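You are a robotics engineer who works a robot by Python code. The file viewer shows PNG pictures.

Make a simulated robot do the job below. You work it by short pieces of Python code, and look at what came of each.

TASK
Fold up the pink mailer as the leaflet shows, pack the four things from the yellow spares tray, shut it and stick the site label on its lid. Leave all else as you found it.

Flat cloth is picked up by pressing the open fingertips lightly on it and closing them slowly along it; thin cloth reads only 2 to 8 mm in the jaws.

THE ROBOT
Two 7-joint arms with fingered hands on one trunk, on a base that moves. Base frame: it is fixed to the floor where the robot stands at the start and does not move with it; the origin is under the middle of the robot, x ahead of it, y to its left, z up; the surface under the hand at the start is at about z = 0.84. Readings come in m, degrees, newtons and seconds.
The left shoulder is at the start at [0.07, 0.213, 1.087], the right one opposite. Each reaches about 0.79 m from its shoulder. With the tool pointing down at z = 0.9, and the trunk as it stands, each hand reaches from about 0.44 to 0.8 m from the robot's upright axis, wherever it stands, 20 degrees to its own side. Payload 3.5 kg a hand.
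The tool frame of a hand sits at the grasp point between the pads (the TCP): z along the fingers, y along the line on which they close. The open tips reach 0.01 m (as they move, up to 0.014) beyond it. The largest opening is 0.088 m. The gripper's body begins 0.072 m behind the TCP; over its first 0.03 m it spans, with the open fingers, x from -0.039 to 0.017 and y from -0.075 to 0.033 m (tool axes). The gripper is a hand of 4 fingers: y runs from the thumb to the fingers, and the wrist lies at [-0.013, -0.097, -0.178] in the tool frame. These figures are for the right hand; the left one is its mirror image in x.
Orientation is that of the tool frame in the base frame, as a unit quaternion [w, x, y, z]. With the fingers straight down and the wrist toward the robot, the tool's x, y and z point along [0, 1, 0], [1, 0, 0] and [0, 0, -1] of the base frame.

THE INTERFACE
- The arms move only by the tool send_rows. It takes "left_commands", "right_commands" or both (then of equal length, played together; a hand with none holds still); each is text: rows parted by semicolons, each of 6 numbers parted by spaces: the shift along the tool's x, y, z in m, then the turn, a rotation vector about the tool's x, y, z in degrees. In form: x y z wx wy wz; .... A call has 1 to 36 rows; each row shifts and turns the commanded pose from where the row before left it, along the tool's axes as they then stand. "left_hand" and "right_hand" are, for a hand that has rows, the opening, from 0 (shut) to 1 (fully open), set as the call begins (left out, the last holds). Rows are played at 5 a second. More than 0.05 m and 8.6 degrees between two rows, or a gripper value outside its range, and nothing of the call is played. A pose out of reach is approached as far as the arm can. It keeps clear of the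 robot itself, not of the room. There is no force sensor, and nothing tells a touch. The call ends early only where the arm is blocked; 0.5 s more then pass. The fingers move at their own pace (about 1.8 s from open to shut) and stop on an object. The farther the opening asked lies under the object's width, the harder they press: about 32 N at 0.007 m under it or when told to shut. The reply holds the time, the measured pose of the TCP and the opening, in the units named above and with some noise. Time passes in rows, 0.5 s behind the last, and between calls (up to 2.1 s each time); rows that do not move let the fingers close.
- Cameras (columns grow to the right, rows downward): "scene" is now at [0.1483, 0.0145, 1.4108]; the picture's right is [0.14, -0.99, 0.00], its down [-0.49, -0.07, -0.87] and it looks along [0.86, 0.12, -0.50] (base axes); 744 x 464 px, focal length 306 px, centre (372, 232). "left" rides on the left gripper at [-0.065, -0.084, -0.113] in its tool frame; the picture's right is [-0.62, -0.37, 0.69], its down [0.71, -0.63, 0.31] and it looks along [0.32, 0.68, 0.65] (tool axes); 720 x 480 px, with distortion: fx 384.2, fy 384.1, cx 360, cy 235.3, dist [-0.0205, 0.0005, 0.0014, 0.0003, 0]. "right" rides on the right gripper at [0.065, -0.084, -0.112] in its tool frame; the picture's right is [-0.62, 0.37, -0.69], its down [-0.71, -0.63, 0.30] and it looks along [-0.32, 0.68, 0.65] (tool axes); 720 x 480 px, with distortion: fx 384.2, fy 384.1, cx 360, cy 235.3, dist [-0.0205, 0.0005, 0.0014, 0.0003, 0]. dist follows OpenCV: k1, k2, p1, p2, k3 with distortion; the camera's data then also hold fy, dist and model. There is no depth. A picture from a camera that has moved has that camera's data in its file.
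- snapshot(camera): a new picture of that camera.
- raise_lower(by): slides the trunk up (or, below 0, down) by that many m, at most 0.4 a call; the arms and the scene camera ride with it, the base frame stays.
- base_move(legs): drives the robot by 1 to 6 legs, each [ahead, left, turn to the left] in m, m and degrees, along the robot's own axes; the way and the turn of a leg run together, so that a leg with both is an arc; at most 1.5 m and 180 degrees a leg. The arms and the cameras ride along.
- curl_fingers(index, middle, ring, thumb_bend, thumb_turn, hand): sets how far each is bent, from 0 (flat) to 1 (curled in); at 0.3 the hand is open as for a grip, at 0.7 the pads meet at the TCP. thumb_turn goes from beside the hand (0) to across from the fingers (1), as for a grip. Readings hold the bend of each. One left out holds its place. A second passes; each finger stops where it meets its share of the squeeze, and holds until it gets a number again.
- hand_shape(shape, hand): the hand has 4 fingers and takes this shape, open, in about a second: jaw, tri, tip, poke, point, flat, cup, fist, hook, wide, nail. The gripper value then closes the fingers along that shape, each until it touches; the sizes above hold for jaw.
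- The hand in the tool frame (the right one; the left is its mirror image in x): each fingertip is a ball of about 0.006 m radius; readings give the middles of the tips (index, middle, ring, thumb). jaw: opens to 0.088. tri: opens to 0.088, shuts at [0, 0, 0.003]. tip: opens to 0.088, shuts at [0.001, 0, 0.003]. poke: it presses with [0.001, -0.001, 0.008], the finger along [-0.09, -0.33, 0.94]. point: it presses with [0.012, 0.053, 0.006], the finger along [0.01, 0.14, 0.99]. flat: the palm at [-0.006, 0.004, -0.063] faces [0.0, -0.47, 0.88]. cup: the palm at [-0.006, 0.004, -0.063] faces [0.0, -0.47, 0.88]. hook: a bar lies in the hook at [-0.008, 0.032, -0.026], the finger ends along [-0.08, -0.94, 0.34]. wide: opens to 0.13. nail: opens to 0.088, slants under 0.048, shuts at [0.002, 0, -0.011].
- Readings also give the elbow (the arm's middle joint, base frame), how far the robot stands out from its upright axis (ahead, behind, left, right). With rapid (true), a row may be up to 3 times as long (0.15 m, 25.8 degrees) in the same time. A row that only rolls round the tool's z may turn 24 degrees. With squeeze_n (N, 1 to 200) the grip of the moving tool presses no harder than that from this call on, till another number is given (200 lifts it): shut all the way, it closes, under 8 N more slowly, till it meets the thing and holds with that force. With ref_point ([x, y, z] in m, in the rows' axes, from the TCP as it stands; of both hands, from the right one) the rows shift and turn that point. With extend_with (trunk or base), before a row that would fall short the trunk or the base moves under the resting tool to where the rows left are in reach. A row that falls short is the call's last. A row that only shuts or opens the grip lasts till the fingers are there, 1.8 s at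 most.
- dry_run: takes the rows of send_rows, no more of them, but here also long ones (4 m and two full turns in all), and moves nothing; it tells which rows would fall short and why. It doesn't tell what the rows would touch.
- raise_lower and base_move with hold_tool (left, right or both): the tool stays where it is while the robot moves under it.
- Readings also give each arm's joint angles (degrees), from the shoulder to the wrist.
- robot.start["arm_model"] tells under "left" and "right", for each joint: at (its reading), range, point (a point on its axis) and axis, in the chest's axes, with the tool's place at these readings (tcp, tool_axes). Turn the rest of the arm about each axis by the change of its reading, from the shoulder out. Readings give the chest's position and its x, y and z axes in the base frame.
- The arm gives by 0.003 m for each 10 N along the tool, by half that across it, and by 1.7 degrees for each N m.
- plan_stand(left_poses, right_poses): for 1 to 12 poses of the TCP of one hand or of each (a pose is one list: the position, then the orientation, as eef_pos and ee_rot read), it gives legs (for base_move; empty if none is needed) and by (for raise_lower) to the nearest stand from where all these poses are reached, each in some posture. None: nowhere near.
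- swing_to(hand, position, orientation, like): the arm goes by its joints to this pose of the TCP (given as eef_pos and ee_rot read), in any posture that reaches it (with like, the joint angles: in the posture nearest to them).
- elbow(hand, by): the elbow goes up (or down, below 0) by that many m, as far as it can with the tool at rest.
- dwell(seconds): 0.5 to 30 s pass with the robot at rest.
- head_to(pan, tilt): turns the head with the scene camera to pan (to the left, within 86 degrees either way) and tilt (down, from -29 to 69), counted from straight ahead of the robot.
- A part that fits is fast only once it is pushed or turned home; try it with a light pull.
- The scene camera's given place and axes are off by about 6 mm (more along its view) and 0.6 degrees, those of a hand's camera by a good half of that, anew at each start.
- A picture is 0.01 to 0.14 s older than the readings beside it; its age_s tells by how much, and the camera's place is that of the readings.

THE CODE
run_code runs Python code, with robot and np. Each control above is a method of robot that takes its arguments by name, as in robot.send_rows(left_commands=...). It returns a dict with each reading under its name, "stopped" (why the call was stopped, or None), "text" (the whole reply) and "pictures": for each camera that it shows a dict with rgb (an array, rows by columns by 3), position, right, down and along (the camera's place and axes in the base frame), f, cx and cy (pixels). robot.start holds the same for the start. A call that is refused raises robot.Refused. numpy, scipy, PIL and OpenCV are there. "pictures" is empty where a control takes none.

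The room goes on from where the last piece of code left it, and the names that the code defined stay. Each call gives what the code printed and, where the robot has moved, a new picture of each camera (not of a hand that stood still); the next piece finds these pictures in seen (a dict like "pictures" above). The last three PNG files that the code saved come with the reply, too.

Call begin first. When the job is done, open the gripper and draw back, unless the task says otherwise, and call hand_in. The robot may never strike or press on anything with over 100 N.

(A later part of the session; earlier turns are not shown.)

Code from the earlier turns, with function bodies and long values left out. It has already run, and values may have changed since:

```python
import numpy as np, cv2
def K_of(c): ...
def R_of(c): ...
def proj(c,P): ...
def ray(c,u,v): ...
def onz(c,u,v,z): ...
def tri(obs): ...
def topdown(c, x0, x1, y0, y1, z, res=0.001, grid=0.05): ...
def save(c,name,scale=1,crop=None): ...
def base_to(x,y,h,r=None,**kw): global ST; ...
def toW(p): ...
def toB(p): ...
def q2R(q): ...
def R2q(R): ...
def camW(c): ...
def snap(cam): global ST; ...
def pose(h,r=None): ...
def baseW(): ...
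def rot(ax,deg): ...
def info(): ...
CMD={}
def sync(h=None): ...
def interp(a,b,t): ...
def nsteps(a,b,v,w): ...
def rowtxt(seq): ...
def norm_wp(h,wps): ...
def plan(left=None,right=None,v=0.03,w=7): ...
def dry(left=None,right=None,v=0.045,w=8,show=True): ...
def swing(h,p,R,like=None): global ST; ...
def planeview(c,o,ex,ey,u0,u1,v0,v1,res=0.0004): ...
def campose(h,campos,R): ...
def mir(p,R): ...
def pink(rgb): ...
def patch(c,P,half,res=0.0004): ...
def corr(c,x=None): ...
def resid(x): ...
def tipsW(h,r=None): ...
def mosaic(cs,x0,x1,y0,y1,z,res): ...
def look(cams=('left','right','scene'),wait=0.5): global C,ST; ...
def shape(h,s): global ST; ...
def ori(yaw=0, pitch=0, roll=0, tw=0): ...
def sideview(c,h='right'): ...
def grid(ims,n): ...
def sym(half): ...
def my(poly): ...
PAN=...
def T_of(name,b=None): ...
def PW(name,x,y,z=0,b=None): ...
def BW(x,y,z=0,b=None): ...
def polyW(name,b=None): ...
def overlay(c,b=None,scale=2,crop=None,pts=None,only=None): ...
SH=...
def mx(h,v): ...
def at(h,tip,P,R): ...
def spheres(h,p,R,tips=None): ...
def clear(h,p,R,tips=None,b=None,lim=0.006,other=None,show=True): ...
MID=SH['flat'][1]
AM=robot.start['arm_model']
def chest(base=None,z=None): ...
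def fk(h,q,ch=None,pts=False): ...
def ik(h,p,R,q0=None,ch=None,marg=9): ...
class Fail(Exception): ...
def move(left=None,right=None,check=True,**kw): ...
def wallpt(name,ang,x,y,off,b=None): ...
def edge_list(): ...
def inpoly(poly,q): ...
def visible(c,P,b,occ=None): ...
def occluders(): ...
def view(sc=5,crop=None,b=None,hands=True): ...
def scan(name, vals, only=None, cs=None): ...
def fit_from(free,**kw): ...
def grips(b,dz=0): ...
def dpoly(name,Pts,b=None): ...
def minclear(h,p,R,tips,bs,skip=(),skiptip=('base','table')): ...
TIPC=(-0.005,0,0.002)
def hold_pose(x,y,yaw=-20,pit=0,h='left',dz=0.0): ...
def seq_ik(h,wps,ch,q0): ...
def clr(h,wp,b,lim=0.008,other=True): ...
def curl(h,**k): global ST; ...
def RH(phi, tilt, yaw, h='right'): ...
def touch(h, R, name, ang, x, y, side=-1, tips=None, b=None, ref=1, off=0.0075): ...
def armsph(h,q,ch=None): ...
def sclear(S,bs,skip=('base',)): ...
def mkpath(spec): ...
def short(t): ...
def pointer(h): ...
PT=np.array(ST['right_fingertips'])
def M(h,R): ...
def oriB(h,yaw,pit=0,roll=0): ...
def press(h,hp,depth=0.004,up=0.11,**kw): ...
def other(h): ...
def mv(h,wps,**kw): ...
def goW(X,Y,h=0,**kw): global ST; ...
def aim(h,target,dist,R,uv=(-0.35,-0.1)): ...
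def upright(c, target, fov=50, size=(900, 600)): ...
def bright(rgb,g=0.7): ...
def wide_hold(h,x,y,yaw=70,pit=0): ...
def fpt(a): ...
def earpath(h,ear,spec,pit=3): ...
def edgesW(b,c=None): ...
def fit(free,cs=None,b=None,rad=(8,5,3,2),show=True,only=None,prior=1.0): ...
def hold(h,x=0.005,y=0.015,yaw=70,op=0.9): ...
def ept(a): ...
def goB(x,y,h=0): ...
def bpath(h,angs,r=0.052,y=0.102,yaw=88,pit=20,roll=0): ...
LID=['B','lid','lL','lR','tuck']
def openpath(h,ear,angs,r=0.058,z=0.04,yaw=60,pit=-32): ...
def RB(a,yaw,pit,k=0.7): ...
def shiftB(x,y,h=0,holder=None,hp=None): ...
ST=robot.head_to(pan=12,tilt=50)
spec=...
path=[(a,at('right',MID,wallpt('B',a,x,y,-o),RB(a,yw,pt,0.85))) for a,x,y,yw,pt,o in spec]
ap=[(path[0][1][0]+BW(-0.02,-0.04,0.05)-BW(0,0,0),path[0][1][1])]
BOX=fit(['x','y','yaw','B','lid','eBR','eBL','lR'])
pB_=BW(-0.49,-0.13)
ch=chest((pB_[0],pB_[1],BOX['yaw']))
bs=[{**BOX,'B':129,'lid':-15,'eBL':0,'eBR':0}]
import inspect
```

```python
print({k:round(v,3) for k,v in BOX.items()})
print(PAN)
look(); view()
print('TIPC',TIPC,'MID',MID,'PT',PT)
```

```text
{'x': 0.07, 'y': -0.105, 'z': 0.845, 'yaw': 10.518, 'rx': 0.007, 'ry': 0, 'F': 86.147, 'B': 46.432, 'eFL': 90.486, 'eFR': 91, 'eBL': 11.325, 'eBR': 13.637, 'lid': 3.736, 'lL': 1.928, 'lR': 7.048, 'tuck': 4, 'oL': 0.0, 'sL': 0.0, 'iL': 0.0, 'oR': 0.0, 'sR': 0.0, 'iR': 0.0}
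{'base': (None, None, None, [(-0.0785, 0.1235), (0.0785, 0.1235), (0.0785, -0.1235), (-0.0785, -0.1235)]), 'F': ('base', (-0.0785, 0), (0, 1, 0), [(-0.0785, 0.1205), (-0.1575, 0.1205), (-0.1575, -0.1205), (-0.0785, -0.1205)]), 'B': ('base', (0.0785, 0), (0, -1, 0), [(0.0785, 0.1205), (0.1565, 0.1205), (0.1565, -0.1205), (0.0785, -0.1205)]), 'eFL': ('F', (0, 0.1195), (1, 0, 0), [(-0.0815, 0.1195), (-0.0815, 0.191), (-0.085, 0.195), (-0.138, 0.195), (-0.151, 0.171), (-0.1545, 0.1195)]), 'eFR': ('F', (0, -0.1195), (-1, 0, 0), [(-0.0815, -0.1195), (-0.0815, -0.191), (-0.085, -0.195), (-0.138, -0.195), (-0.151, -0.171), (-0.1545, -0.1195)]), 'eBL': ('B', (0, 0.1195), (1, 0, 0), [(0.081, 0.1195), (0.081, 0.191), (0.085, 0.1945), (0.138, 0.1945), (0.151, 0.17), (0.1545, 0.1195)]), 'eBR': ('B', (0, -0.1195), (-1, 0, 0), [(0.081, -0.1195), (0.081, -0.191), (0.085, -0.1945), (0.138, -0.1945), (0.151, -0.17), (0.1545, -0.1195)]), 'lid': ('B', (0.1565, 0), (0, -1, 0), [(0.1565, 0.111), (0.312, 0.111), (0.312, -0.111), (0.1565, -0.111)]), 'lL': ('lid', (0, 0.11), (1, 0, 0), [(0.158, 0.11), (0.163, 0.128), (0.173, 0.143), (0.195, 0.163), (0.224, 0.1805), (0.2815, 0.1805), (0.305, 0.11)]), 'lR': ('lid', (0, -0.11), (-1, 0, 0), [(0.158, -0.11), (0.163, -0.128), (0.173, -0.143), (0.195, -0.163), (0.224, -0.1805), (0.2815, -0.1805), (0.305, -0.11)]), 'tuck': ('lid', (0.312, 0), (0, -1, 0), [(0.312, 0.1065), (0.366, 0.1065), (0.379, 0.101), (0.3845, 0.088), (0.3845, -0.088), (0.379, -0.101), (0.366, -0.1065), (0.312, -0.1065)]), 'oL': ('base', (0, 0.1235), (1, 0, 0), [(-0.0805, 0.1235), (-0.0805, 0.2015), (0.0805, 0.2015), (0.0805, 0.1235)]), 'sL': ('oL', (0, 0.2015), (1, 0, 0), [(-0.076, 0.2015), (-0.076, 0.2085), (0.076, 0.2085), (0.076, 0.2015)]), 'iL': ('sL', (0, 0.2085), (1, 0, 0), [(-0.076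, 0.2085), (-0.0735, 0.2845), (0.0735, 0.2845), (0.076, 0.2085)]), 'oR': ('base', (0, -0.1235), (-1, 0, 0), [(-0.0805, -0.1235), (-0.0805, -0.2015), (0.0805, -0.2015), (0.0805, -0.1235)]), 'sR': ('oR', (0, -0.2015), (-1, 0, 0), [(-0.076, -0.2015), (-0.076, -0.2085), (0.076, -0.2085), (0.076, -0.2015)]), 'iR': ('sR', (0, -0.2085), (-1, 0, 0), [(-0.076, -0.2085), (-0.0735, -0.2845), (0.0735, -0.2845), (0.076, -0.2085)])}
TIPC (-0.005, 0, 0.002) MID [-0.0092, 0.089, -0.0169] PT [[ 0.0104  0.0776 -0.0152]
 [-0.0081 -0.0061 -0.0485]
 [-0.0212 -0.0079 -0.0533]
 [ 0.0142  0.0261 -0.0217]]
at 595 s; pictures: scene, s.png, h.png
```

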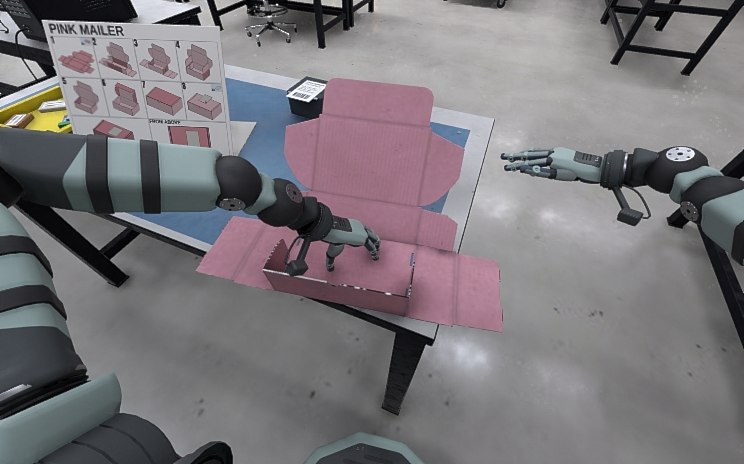

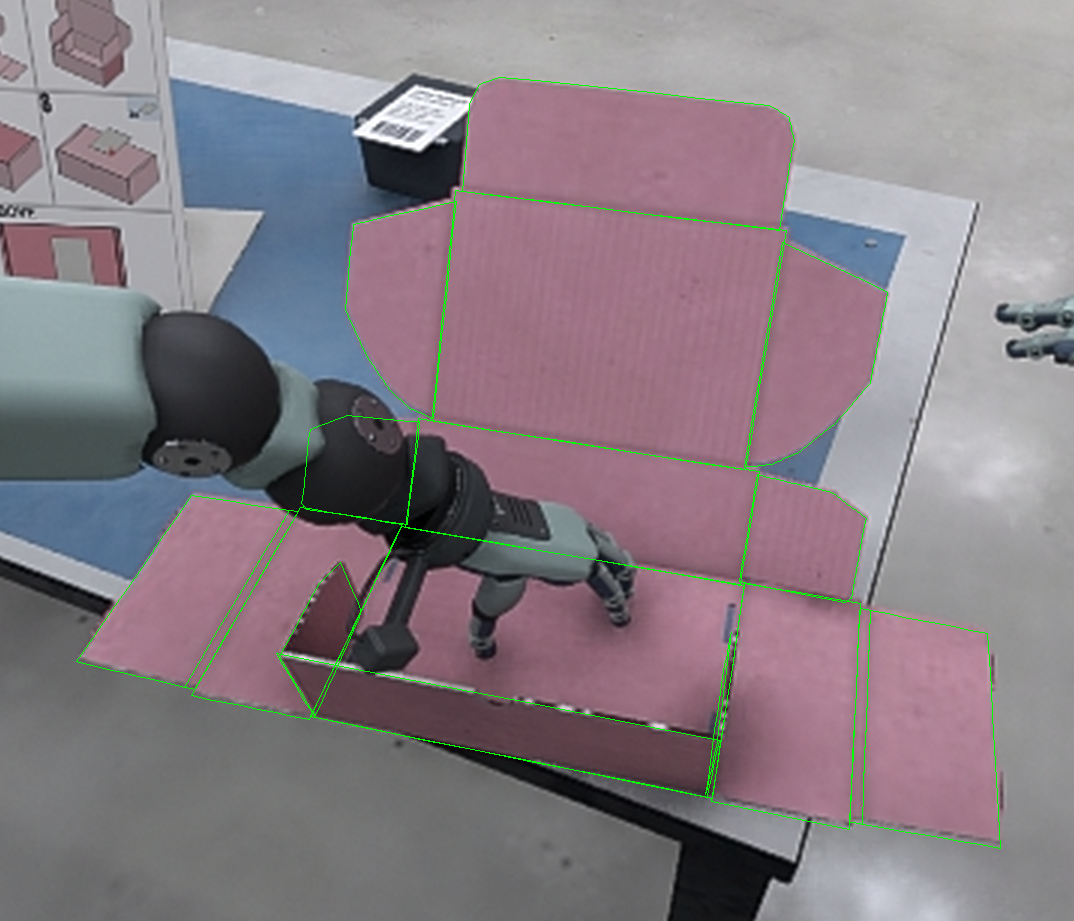

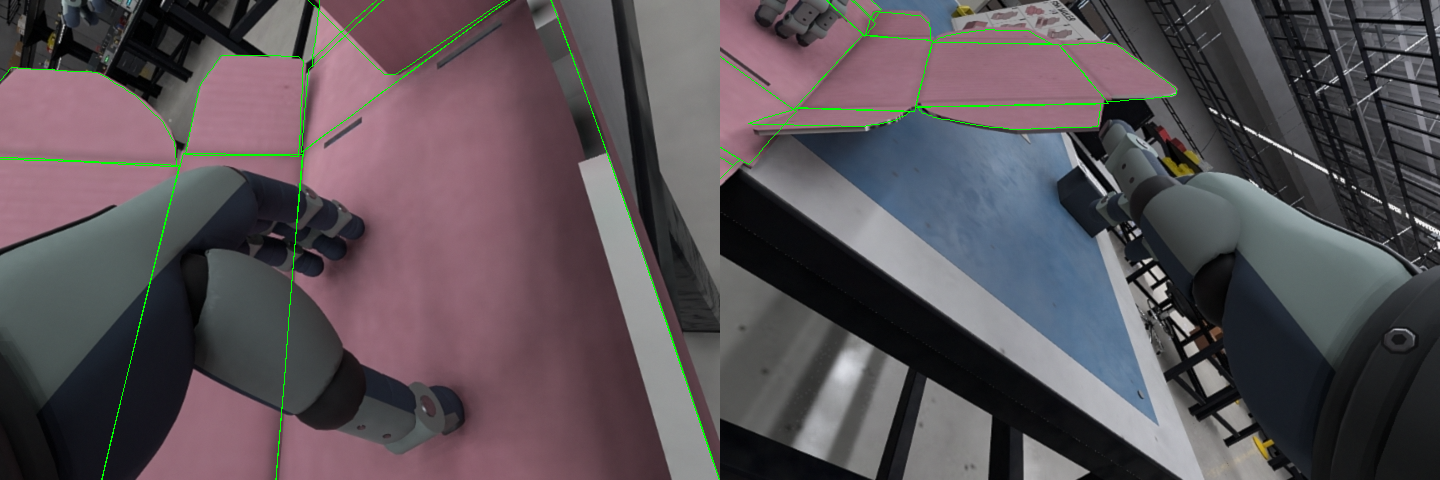

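```python
curl('right',index=.25,middle=.25,ring=.25)
move(left=(CMD['left'][0]+[0,0,0.035],None),v=0.01,quiet=True)
move(left=(CMD['left'][0],None),lh=0.05,hold=8,quiet=True)
p=BW(-0.49,-0.13); goW(p[0],p[1],BOX['yaw'],hold_tool='both'); sync()
look(); BOX=fit(['x','y','yaw','B','lid','F','eBL','eBR'])
R=oriB('left',30,5); hp=at('left',TIPC,BW(-0.015,-0.04,0.007),R)
print('holder',clr('left',hp,BOX,other=False))
pth=mkpath([(48,100,15,80,.052,-.09),(60,97,15,82,.052,-.09),(75,95,15,84,.052,-.09),(90,90,15,84,.052,-.088),(105,80,15,84,.052,-.085),(120,65,15,84,.052,-.085),(132,55,15,84,.052,-.085)])
Rb=rot('z',BOX['yaw'])
e0=(pth[0][1][0]+Rb@[0.016,0,0],pth[0][1][1]); pre=(e0[0]+Rb@[0,-0.125,0],e0[1])
print('pre',pre[0],clr('right',pre,BOX,other=False),'e0',clr('right',e0,BOX,other=False))
for a,wp in pth: print(a,wp[0],clr('right',wp,{**BOX,'B':a},other=False), clr('left',hp,{**BOX,'B':a},other=False))
r=dry(None,[pre,e0]+[w for a,w in pth],show=False); print(r['text'][:400])
r=dry([(hp[0]+[0,0,0.03],hp[1]),hp],None,show=False); print(r['text'][:400])
```

```text
[[0.006, 0.0561, 0.0002], [-0.0093, 0.058, 0.0017], [-0.024, 0.0563, -0.0019], [0.0351, 0.0465, -0.0406]] [0.24, 0.25, 0.25, 0.34, 0.15]
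base None [0.4543, 0.9751, -87.1]
baseW [-0.3857 -0.3203 10.6   ]
fit {'x': 0.0711, 'y': -0.1045, 'yaw': 10.6, 'B': 48.0, 'lid': 1.7, 'F': 85.8, 'eBL': 11.9, 'eBR': 10.9} n [162, 273, 441] med 0.47
holder {'f0/base': 0, 'f1/base': -1, 'f2/base': 3, 'thumb/base': -3, 'f0/table': 3, 'f1/table': 2, 'f2/table': 5, 'thumb/table': -1}
pre [ 0.218  -0.3322  0.8995] {} e0 {'thumb/lR': 2}
48 [ 0.1793 -0.2123  0.8995] {'f0/B': 0, 'thumb/eBR': 1, 'f0/lid': 6, 'thumb/lid': 3, 'f0/lR': 8, 'thumb/lR': -5} {'f0/base': 0, 'f1/base': -1, 'f2/base': 3, 'thumb/base': -3, 'f0/table': 3, 'f1/table': 2, 'f2/table': 5, 'thumb/table': -1}
60 [ 0.1715 -0.2154  0.908 ] {'f0/B': 0, 'f1/B': 6, 'thumb/eBR': 8, 'f0/lid': 6, 'thumb/lR': -1} {'f0/base': 0, 'f1/base': -1, 'f2/base': 3, 'thumb/base': -3, 'f0/table': 3, 'f1/table': 2, 'f2/table': 5, 'thumb/table': -1}
75 [ 0.1584 -0.2194  0.9162] {'f0/B': 0, 'f1/B': 3, 'f2/B': 6, 'f0/lid': 6, 'thumb/lR': 6} {'f0/base': 0, 'f1/base': -1, 'f2/base': 3, 'thumb/base': -3, 'f0/table': 3, 'f1/table': 2, 'f2/table': 5, 'thumb/table': -1}
90 [ 0.1418 -0.2211  0.9177] {'f0/B': 1, 'f1/B': 0, 'f2/B': 2, 'f0/lid': 6} {'f0/base': 0, 'f1/base': -1, 'f2/base': 3, 'thumb/base': -3, 'f0/table': 3, 'f1/table': 2, 'f2/table': 5, 'thumb/table': -1}
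105 [ 0.1268 -0.2223  0.9121] {'f0/B': 2, 'f1/B': 1, 'f2/B': 1, 'f0/lid': 7} {'f0/base': 0, 'f1/base': -1, 'f2/base': 3, 'thumb/base': -3, 'f0/table': 3, 'f1/table': 2, 'f2/table': 5, 'thumb/table': -1}
120 [ 0.1143 -0.2271  0.9   ] {'f0/B': 2, 'f1/B': 1, 'f2/B': 1, 'f0/lid': 7} {'f0/base': 0, 'f1/base': -1, 'f2/base': 3, 'thumb/base': -3, 'palm/lid': 7, 'f0/table': 3, 'f1/table': 2, 'f2/table': 5, 'thumb/table': -1}
132 [ 0.1064 -0.2302  0.8892] {'f0/B': 3, 'f1/B': 1, 'f2/B': 1, 'f0/lid': 7} {'f0/base': 0, 'f1/base': -1, 'f2/base': 3, 'thumb/base': -3, 'f2/B': 3, 'wrist/lid': -27, 'palm/lid': -11, 'f0/lid': -2, 'f1/lid': -7, 'f2/lid': -7, 'wrist/tuck': -31, 'f0/table': 3, 'f1/table': 2, 'f2/table': 5, 'thumb/table': -1}
right hand would fall short: row 8 (row 8: the arm is stretched; short by 0.006 m and 8.0 degrees; another posture of the arm reaches the last pose; with extend_with the robot looks for a place from which the rows are in reach)
right fingertips at the last pose, as now bent (base frame): [[0.525, 0.451, 0.903], [0.524, 0.442, 0.89], [0.517, 0.433, 0.88], [0.505, 0.447, 0.948]]
every row is in reach
left fingertips at the last pose, as now bent (base frame): [[0.553, 0.504, 0.851], [0.565, 0.497, 0.851], [0.578, 0.491, 0.854], [0.565, 0.516, 0.849]]
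at 605 s; pictures: scene, left
```

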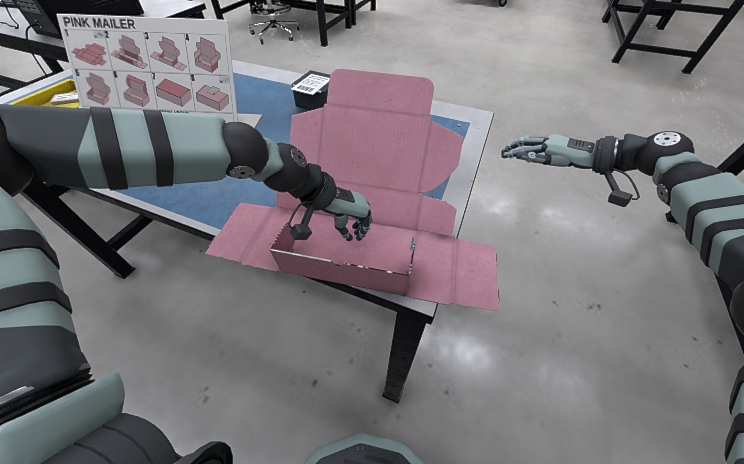

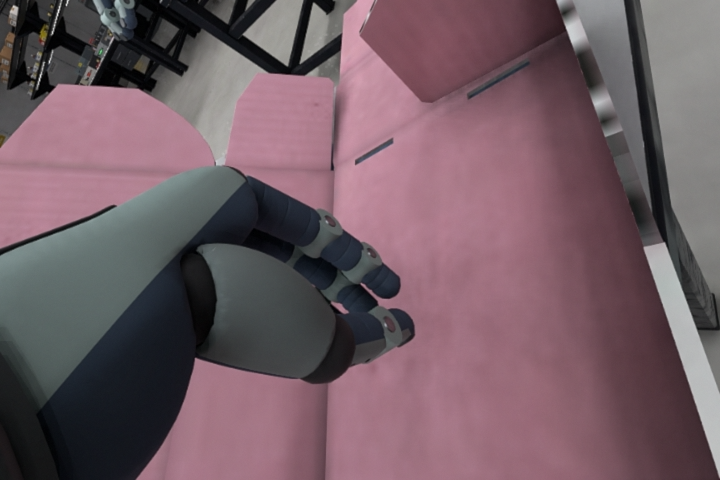

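```python
info()
```

```text
t 605.1 base [-0.3857 -0.3203 10.6   ] chest z 1.0521 stopped None
left [ 0.0758 -0.1057  0.8815] x [0.76 0.65 0.  ] y [ 0.65 -0.76  0.  ] z [ 0. -0. -1.] open 0.004 jaw J [130.5, 41.0, 44.4, 110.2, 25.6, -16.1, -74.9] elb [-0.2   0.11  1.19]
right [ 0.3122 -0.378   0.9457] x [-0.99  0.16 -0.  ] y [0.14 0.86 0.5 ] z [ 0.08  0.49 -0.87] open 0.0345 fingers J [100.2, 32.8, 55.4, 40.9, -16.6, -63.7, -74.4] elb [ 0.   -0.6   1.08]
at 605 s; pictures: none, as the robot has not moved
```

```python
wps=[pre,e0]+[w for a,w in pth]
for bx,by in [(-0.49,-0.13),(-0.47,-0.13),(-0.45,-0.13),(-0.47,-0.15),(-0.47,-0.10)]:
    p=BW(bx,by); ch=chest((p[0],p[1],BOX['yaw']))
    o=seq_ik('right',wps,ch,ST['right_joint angles'])
    print(bx,by,[e for q,e in o]); print('  ',o[0][0],o[1][0],o[5][0],o[-1][0])
    print('   L',seq_ik('left',[hp],ch,ST['left_joint angles']))
print(AM['right']['range'])
```

```text
-0.49 -0.13 [np.float64(0.0), np.float64(0.0), np.float64(0.0), np.float64(0.0), np.float64(0.0), np.float64(0.0), np.float64(0.0), np.float64(0.0), np.float64(0.0)]
   [ 80.  18.  76.  18.  11. -94. -12.] [ 81.  13.  81.  31.  15. -75. -12.] [ 86.  26.  80.  59.  15. -64. -19.] [ 96.  32.  68.  78.   9. -50. -46.]
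   L [(array([128.,  34.,  47., 126.,  32.,  20., -37.]), np.float64(0.0))]
-0.47 -0.13 [np.float64(0.0), np.float64(0.0), np.float64(0.0), np.float64(0.0), np.float64(0.0), np.float64(0.0), np.float64(0.0), np.float64(0.0), np.float64(0.0)]
   [ 83.  29.  78.  38.  23. -83. -22.] [ 81.  20.  86.  45.  24. -67. -19.] [ 84.  30.  86.  67.  24. -59. -25.] [ 92.  36.  76.  84.  19. -46. -52.]
   L [(array([130.,  34.,  46., 131.,  33.,  22., -34.]), np.float64(0.0))]
-0.45 -0.13 [np.float64(0.0), np.float64(0.0), np.float64(0.0), np.float64(0.0), np.float64(0.0), np.float64(0.0), np.float64(0.0), np.float64(0.0), np.float64(0.0)]
   [ 83.  36.  80.  52.  22. -77. -21.] [ 80.  26.  87.  57.  21. -61. -16.] [ 84.  34.  85.  75.  21. -55. -22.] [ 93.  38.  75.  90.  18. -43. -50.]
   L [(array([121.,  41.,  61., 135.,  47.,  26., -33.]), np.float64(0.1))]
-0.47 -0.15 [np.float64(0.0), np.float64(0.0), np.float64(0.0), np.float64(0.0), np.float64(0.0), np.float64(0.0), np.float64(0.0), np.float64(0.0), np.float64(0.0)]
   [ 83.  28.  80.  41.  23. -80. -21.] [ 81.  18.  86.  44.  22. -65. -18.] [ 84.  27.  86.  67.  23. -57. -24.] [ 92.  33.  76.  84.  18. -44. -50.]
   L [(array([131.,  39.,  44., 132.,  32.,  21., -38.]), np.float64(0.0))]
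-0.47 -0.1 [np.float64(0.0), np.float64(0.0), np.float64(0.0), np.float64(0.0), np.float64(0.0), np.float64(0.0), np.float64(0.0), np.float64(0.0), np.float64(0.0)]
   [ 83.  29.  76.  33.  22. -89. -23.] [ 81.  23.  85.  45.  24. -70. -20.] [ 85.  33.  85.  67.  25. -62. -27.] [ 93.  39.  75.  85.  20. -49. -53.]
   L [(array([129.,  28.,  49., 129.,  35.,  23., -28.]), np.float64(0.0))]
[[-66.0, 170.0], [-23.0, 147.0], [-147.0, 147.0], [2.0, 144.0], [-84.0, 84.0], [-115.0, 115.0], [-172.0, 172.0]]
at 605 s; pictures: none, as the robot has not moved
```

```python
p=BW(-0.47,-0.13); goW(p[0],p[1],BOX['yaw'],hold_tool='both'); sync()
move(left=(hp[0]+[0,0,0.025],hp[1]),quiet=True)
move(left=(hp[0]+[0,0,0.008],hp[1]),v=0.01,quiet=True); move(left=(hp[0]+[0,0,-0.004],hp[1]),v=0.005)
r=dry(None,[pre,e0]+[w for a,w in pth],show=False); print(r['text'][:300])
mv('right',[pre])
info()
look(); BOX=fit(['x','y','yaw','B','lid','F','eBL','eBR']); view()
```

```text
base None [0.4521, 0.9573, -86.8]
baseW [-0.3679 -0.3201 10.9   ]
left at [ 0.0609 -0.1523  0.8535] err mm [-1.  -1.1  4. ] deg [-0.  -0.4 -0.1] open 0.0042
every row is in reach
right fingertips at the last pose, as now bent (base frame): [[0.526, 0.449, 0.901], [0.525, 0.441, 0.888], [0.518, 0.431, 0.879], [0.506, 0.446, 0.947]]
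left at [ 0.0614 -0.1523  0.854 ] err mm [-0.5 -1.   4.5] deg [ 0.1 -0.3 -0.1] open 0.0051
right at [ 0.219  -0.3317  0.8992] err mm [ 1.   0.5 -0.3] deg [ 0.1 -0.2  0.1] open 0.0345
t 614.1 base [-0.3678 -0.3201 10.9   ] chest z 1.0524 stopped None
left [ 0.0614 -0.1523  0.854 ] x [0.33 0.94 0.  ] y [ 0.94 -0.33  0.09] z [ 0.09 -0.03 -1.  ] open 0.0051 jaw J [130.7, 33.3, 46.0, 130.7, 32.5, 22.5, -33.5] elb [-0.16  0.09  1.21]
right [ 0.219  -0.3317  0.8992] x [0.17 0.26 0.95] y [ 0.58  0.75 -0.3 ] z [-0.79  0.61 -0.02] open 0.0345 fingers J [83.0, 28.9, 77.7, 38.5, 18.6, -83.8, -19.0] elb [ 0.03 -0.58  1.01]
fit {'x': 0.0691, 'y': -0.1062, 'yaw': 10.7, 'B': 45.3, 'lid': 6.1, 'F': 87.1, 'eBL': 10.0, 'eBR': 14.3} n [128, 284, 370] med 0.71
at 615 s; pictures: scene, right, left, s.png, h.png
```

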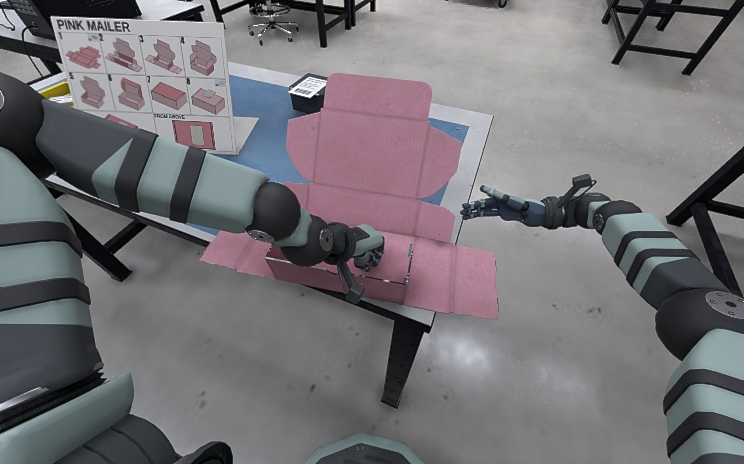

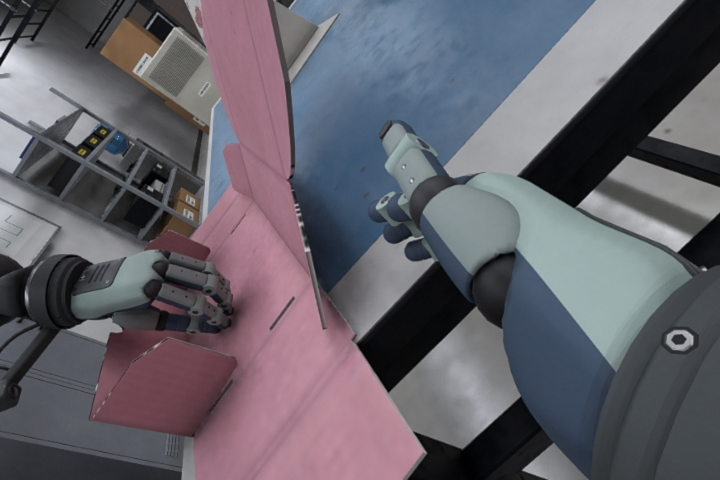

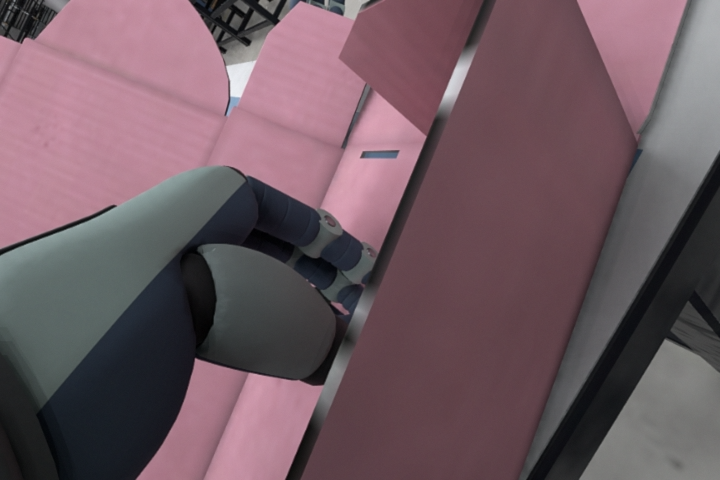

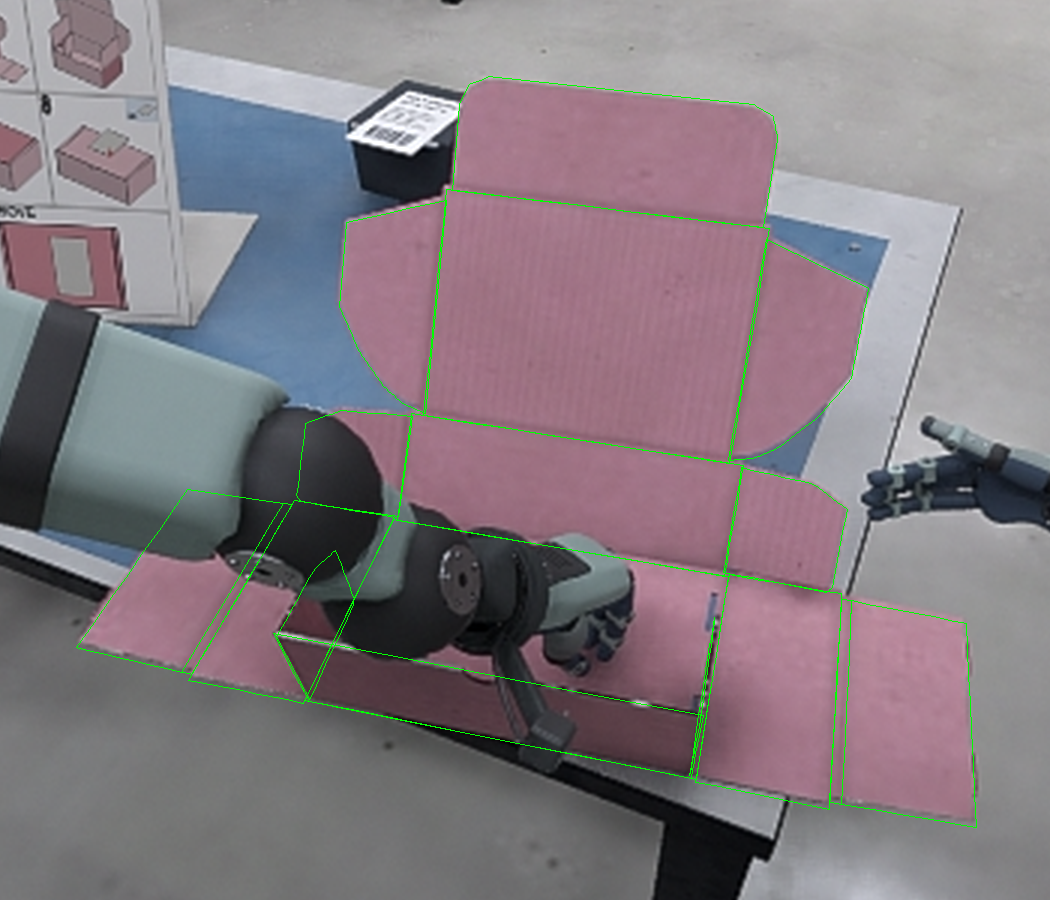

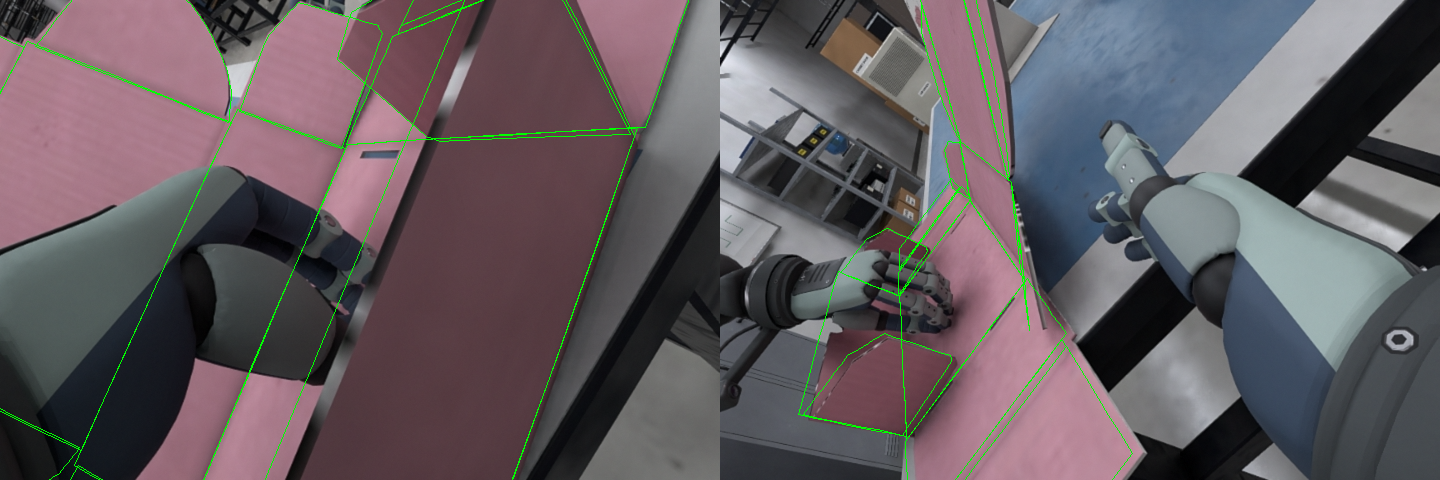

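```python
BOX['x']=0.070; BOX['y']=-0.1053
pth=mkpath([(48,92,15,80,.052,-.09),(60,92,15,82,.052,-.09),(75,92,15,84,.052,-.09),(90,90,15,84,.052,-.088),(105,80,15,84,.052,-.085),(120,65,15,84,.052,-.085),(132,55,15,84,.052,-.085)])
e0=(pth[0][1][0]+Rb@[0.016,0,0],pth[0][1][1])
print(clr('right',e0,BOX))
mv('right',[e0],v=0.025,quiet=True)
mv('right',[w for a,w in pth[:5]],v=0.008,w=4)
look(); BOX['B']=scan('B',np.arange(80,120,1.),only=['B','lid','lL','lR','tuck','eBL','eBR']); BOX=fit(['x','y','yaw','B','lid','F','eBL','eBR']); view()
```

```text
{'thumb/lid': 5, 'thumb/lR': -4}
left at [ 0.0612 -0.152   0.8539] err mm [-0.7 -0.7  4.4] deg [-0.  -0.3 -0.1] open 0.0051
left at [ 0.0617 -0.1527  0.8543] err mm [-0.2 -1.4  4.8] deg [ 0.  -0.2 -0.1] open 0.0051
right at [ 0.1295 -0.2247  0.9126] err mm [ 3.6 -1.7  0.5] deg [ 0.2 -0.5 -0.7] open 0.0359
fit {'x': 0.0706, 'y': -0.1053, 'yaw': 10.6, 'B': 98.5, 'lid': 3.0, 'F': 85.7, 'eBL': 10.0, 'eBR': 12.0} n [108, 171, 353] med 0.51
at 620 s; pictures: scene, right, s.png, h.png
```

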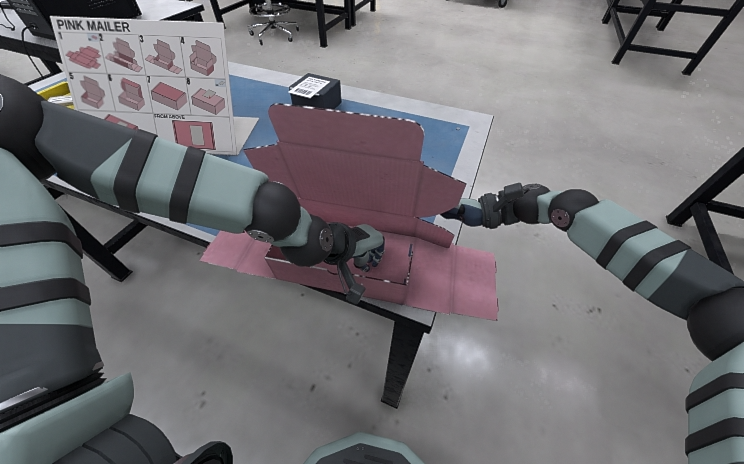

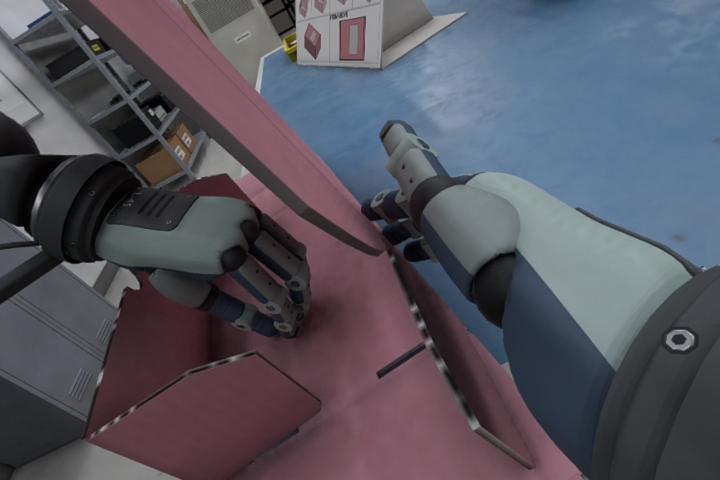

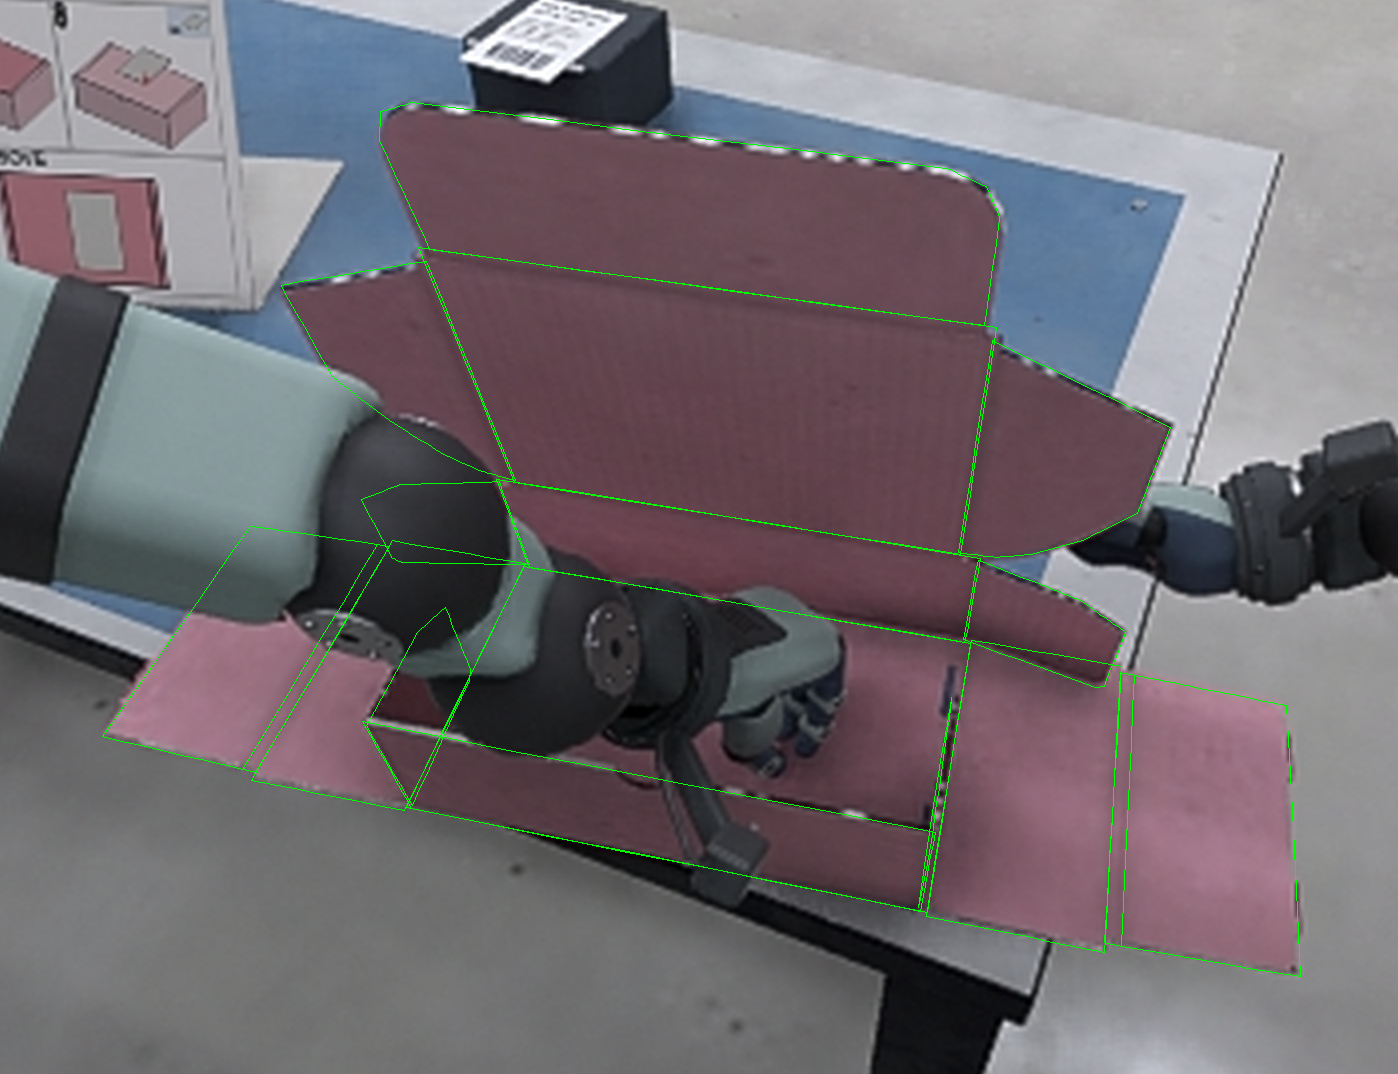

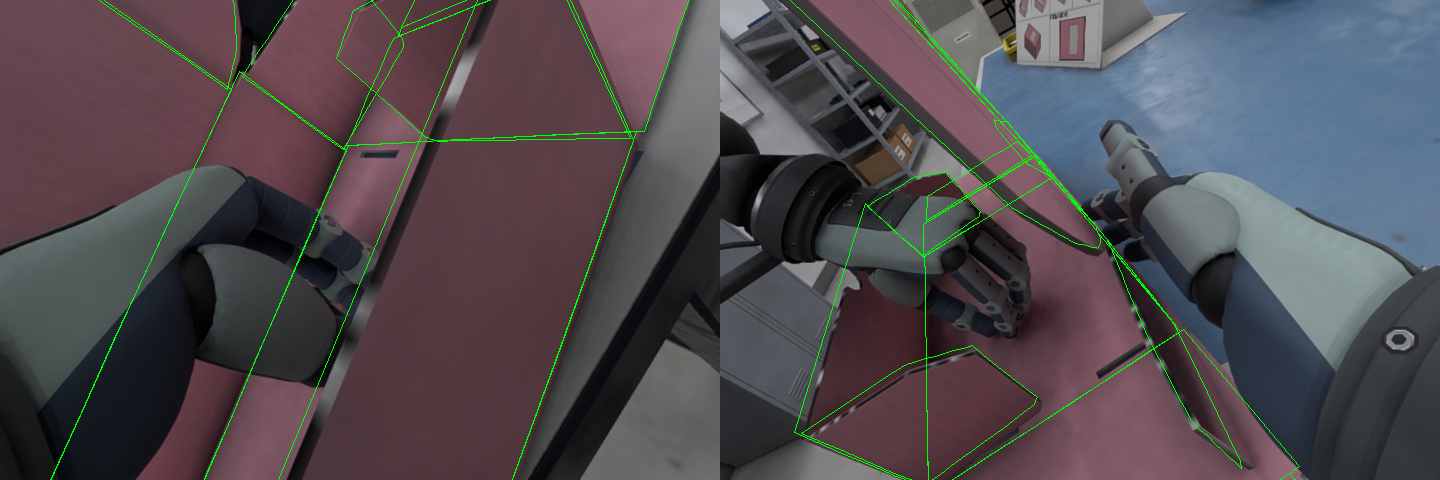

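```python
p2=mkpath([(120,65,15,84,.052,-.085),(132,55,15,84,.052,-.085)])
mv('right',[w for a,w in p2],v=0.006,w=4)
look(); BOX['B']=scan('B',np.arange(105,135,1.),only=['B','eBL','eBR','lid','lR']); BOX=fit(['x','y','yaw','B','lid','F','eBL','eBR']); view()
```

```text
left at [ 0.0603 -0.1527  0.8581] err mm [-1.6 -1.4  8.6] deg [-0.1 -0.2 -0.1] open 0.0055
right at [ 0.1127 -0.2304  0.8958] err mm [ 6.2 -0.8  5.8] deg [ 1.3 -1.3 -1.3] open 0.0349
fit {'x': 0.0714, 'y': -0.1055, 'yaw': 10.4, 'B': 111.0, 'lid': 5.2, 'F': 85.2, 'eBL': 11.1, 'eBR': 9.5} n [113, 156, 332] med 0.54
at 623 s; pictures: scene, right, left, s.png, h.png
```

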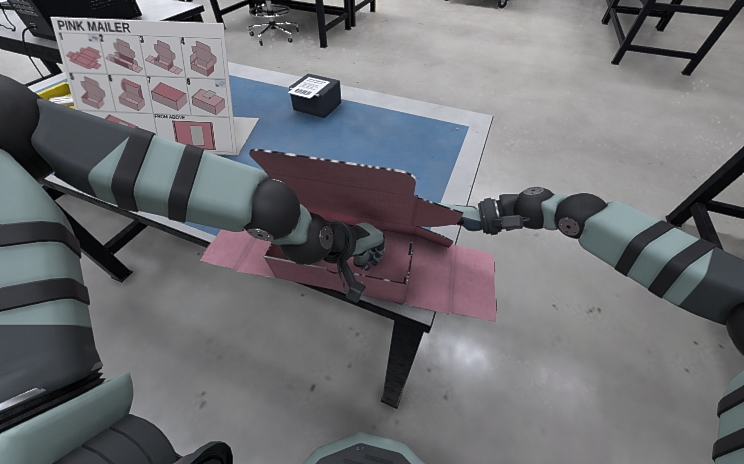

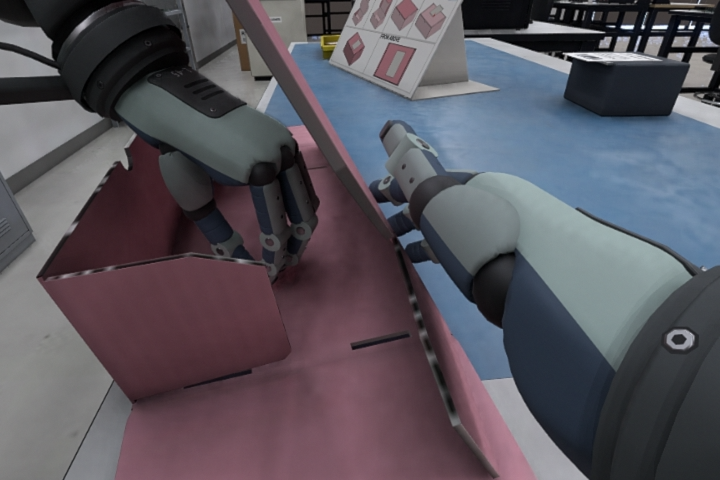

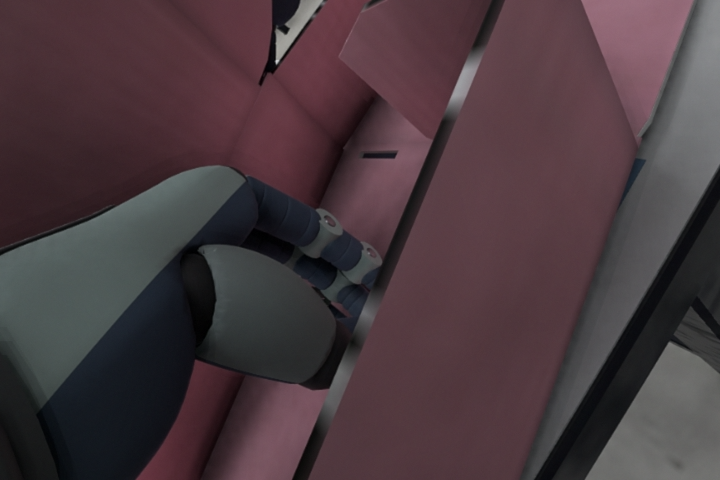

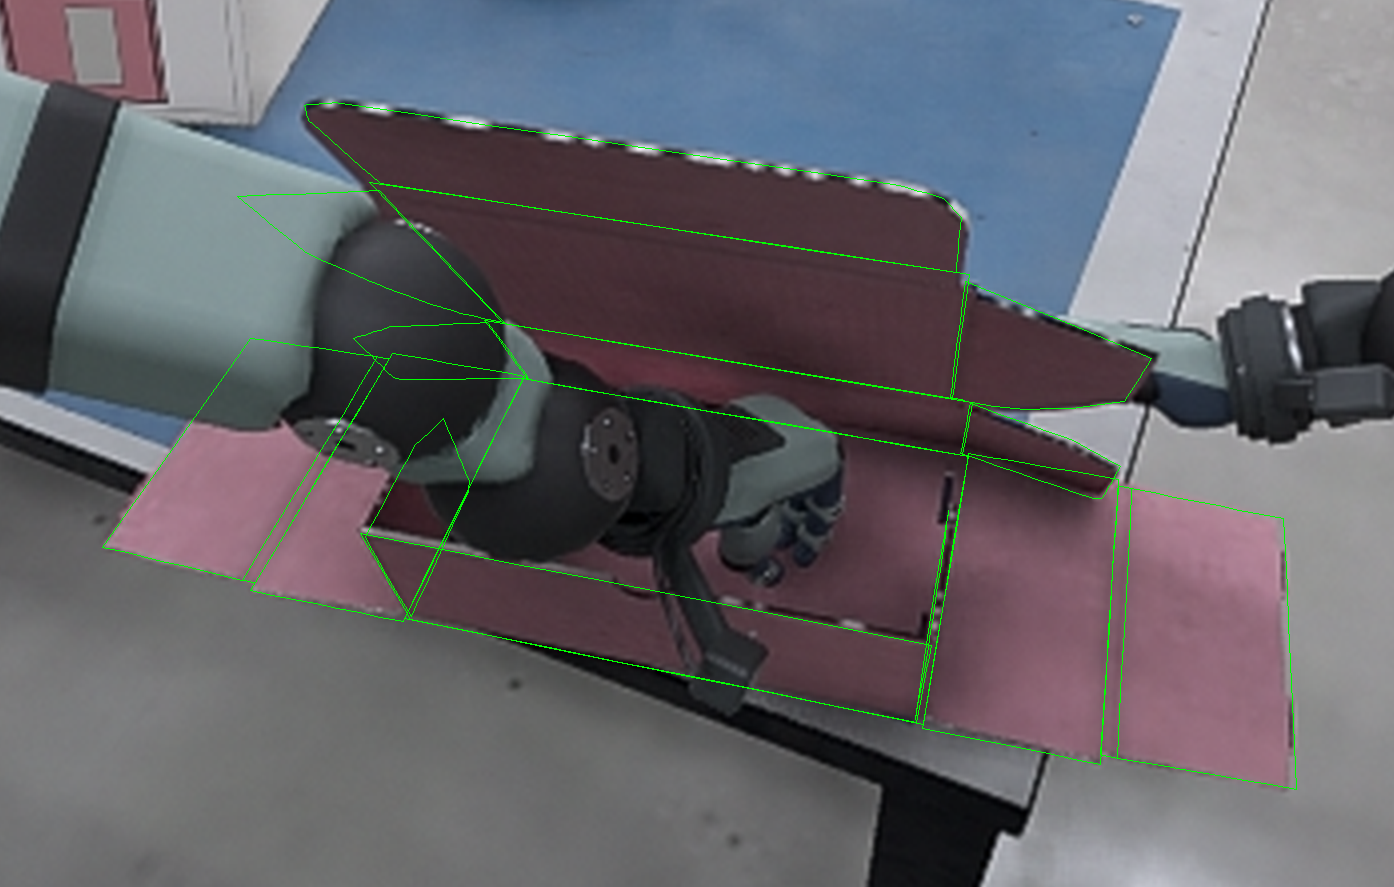

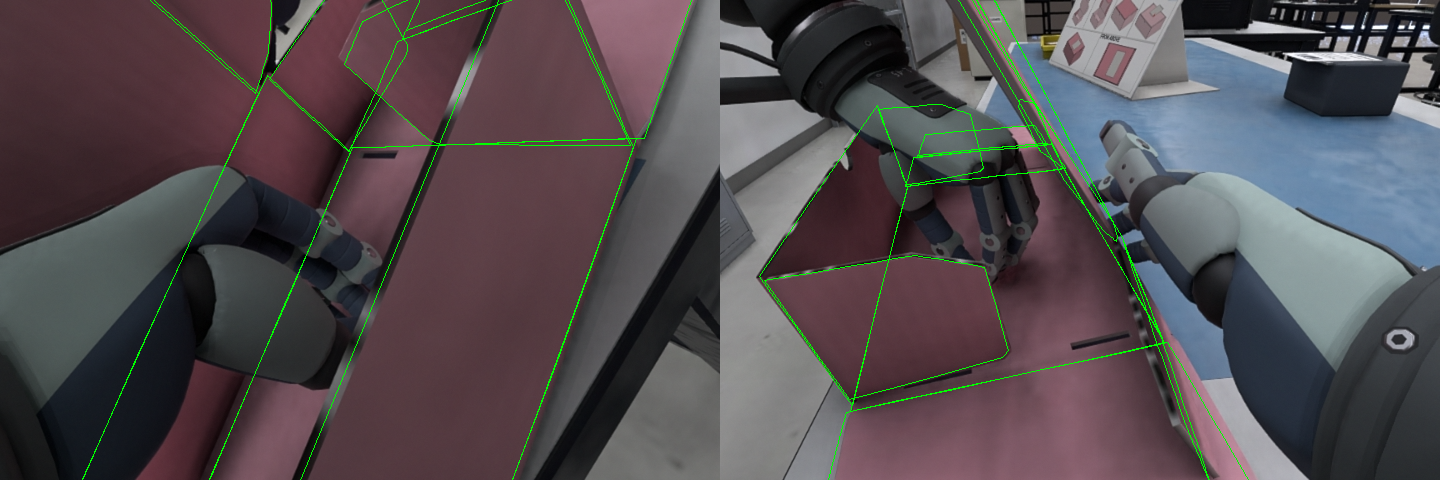

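```python
b=fit(['x','y','z','yaw','rx','ry','B','lid','F','eBL','eBR','tuck','oL','oR'],b={**BOX,'B':115,'lid':2})
back=mkpath([(120,65,15,84,.052,-.085),(105,80,15,84,.052,-.085),(90,90,15,84,.052,-.088),(72,92,15,84,.052,-.09)])
mv('right',[w for a,w in back],v=0.012,w=6)
look(); BOX['lid']=3; BOX['B']=scan('B',np.arange(65,100,1.),only=['B','eBL','eBR','lid','lR','tuck']); BOX=fit(['x','y','yaw','B','lid','F','eBL','eBR','tuck','lL','lR']); view()
```

```text
fit {'x': 0.0708, 'y': -0.1051, 'z': 0.8485, 'yaw': 10.7, 'rx': 0.5, 'ry': -2.1, 'B': 113.7, 'lid': 1.1, 'F': 87.1, 'eBL': 11.1, 'eBR': 9.4, 'tuck': 0.8, 'oL': -1.2, 'oR': -2.0} n [111, 155, 322] med 0.51
left at [ 0.0616 -0.1513  0.8538] err mm [-0.3 -0.   4.3] deg [ 0.  -0.2  0. ] open 0.0033
right at [ 0.1558 -0.2212  0.9139] err mm [-0.2  1.1  0.4] deg [-0.  -0.1 -0. ] open 0.0216
fit {'x': 0.0691, 'y': -0.1066, 'yaw': 10.5, 'B': 74.7, 'lid': 6.1, 'F': 89.6, 'eBL': 10.1, 'eBR': 8.3, 'tuck': -1.0, 'lL': -1.8, 'lR': -0.2} n [100, 231, 349] med 0.54
at 626 s; pictures: scene, right, left, s.png, h.png
```

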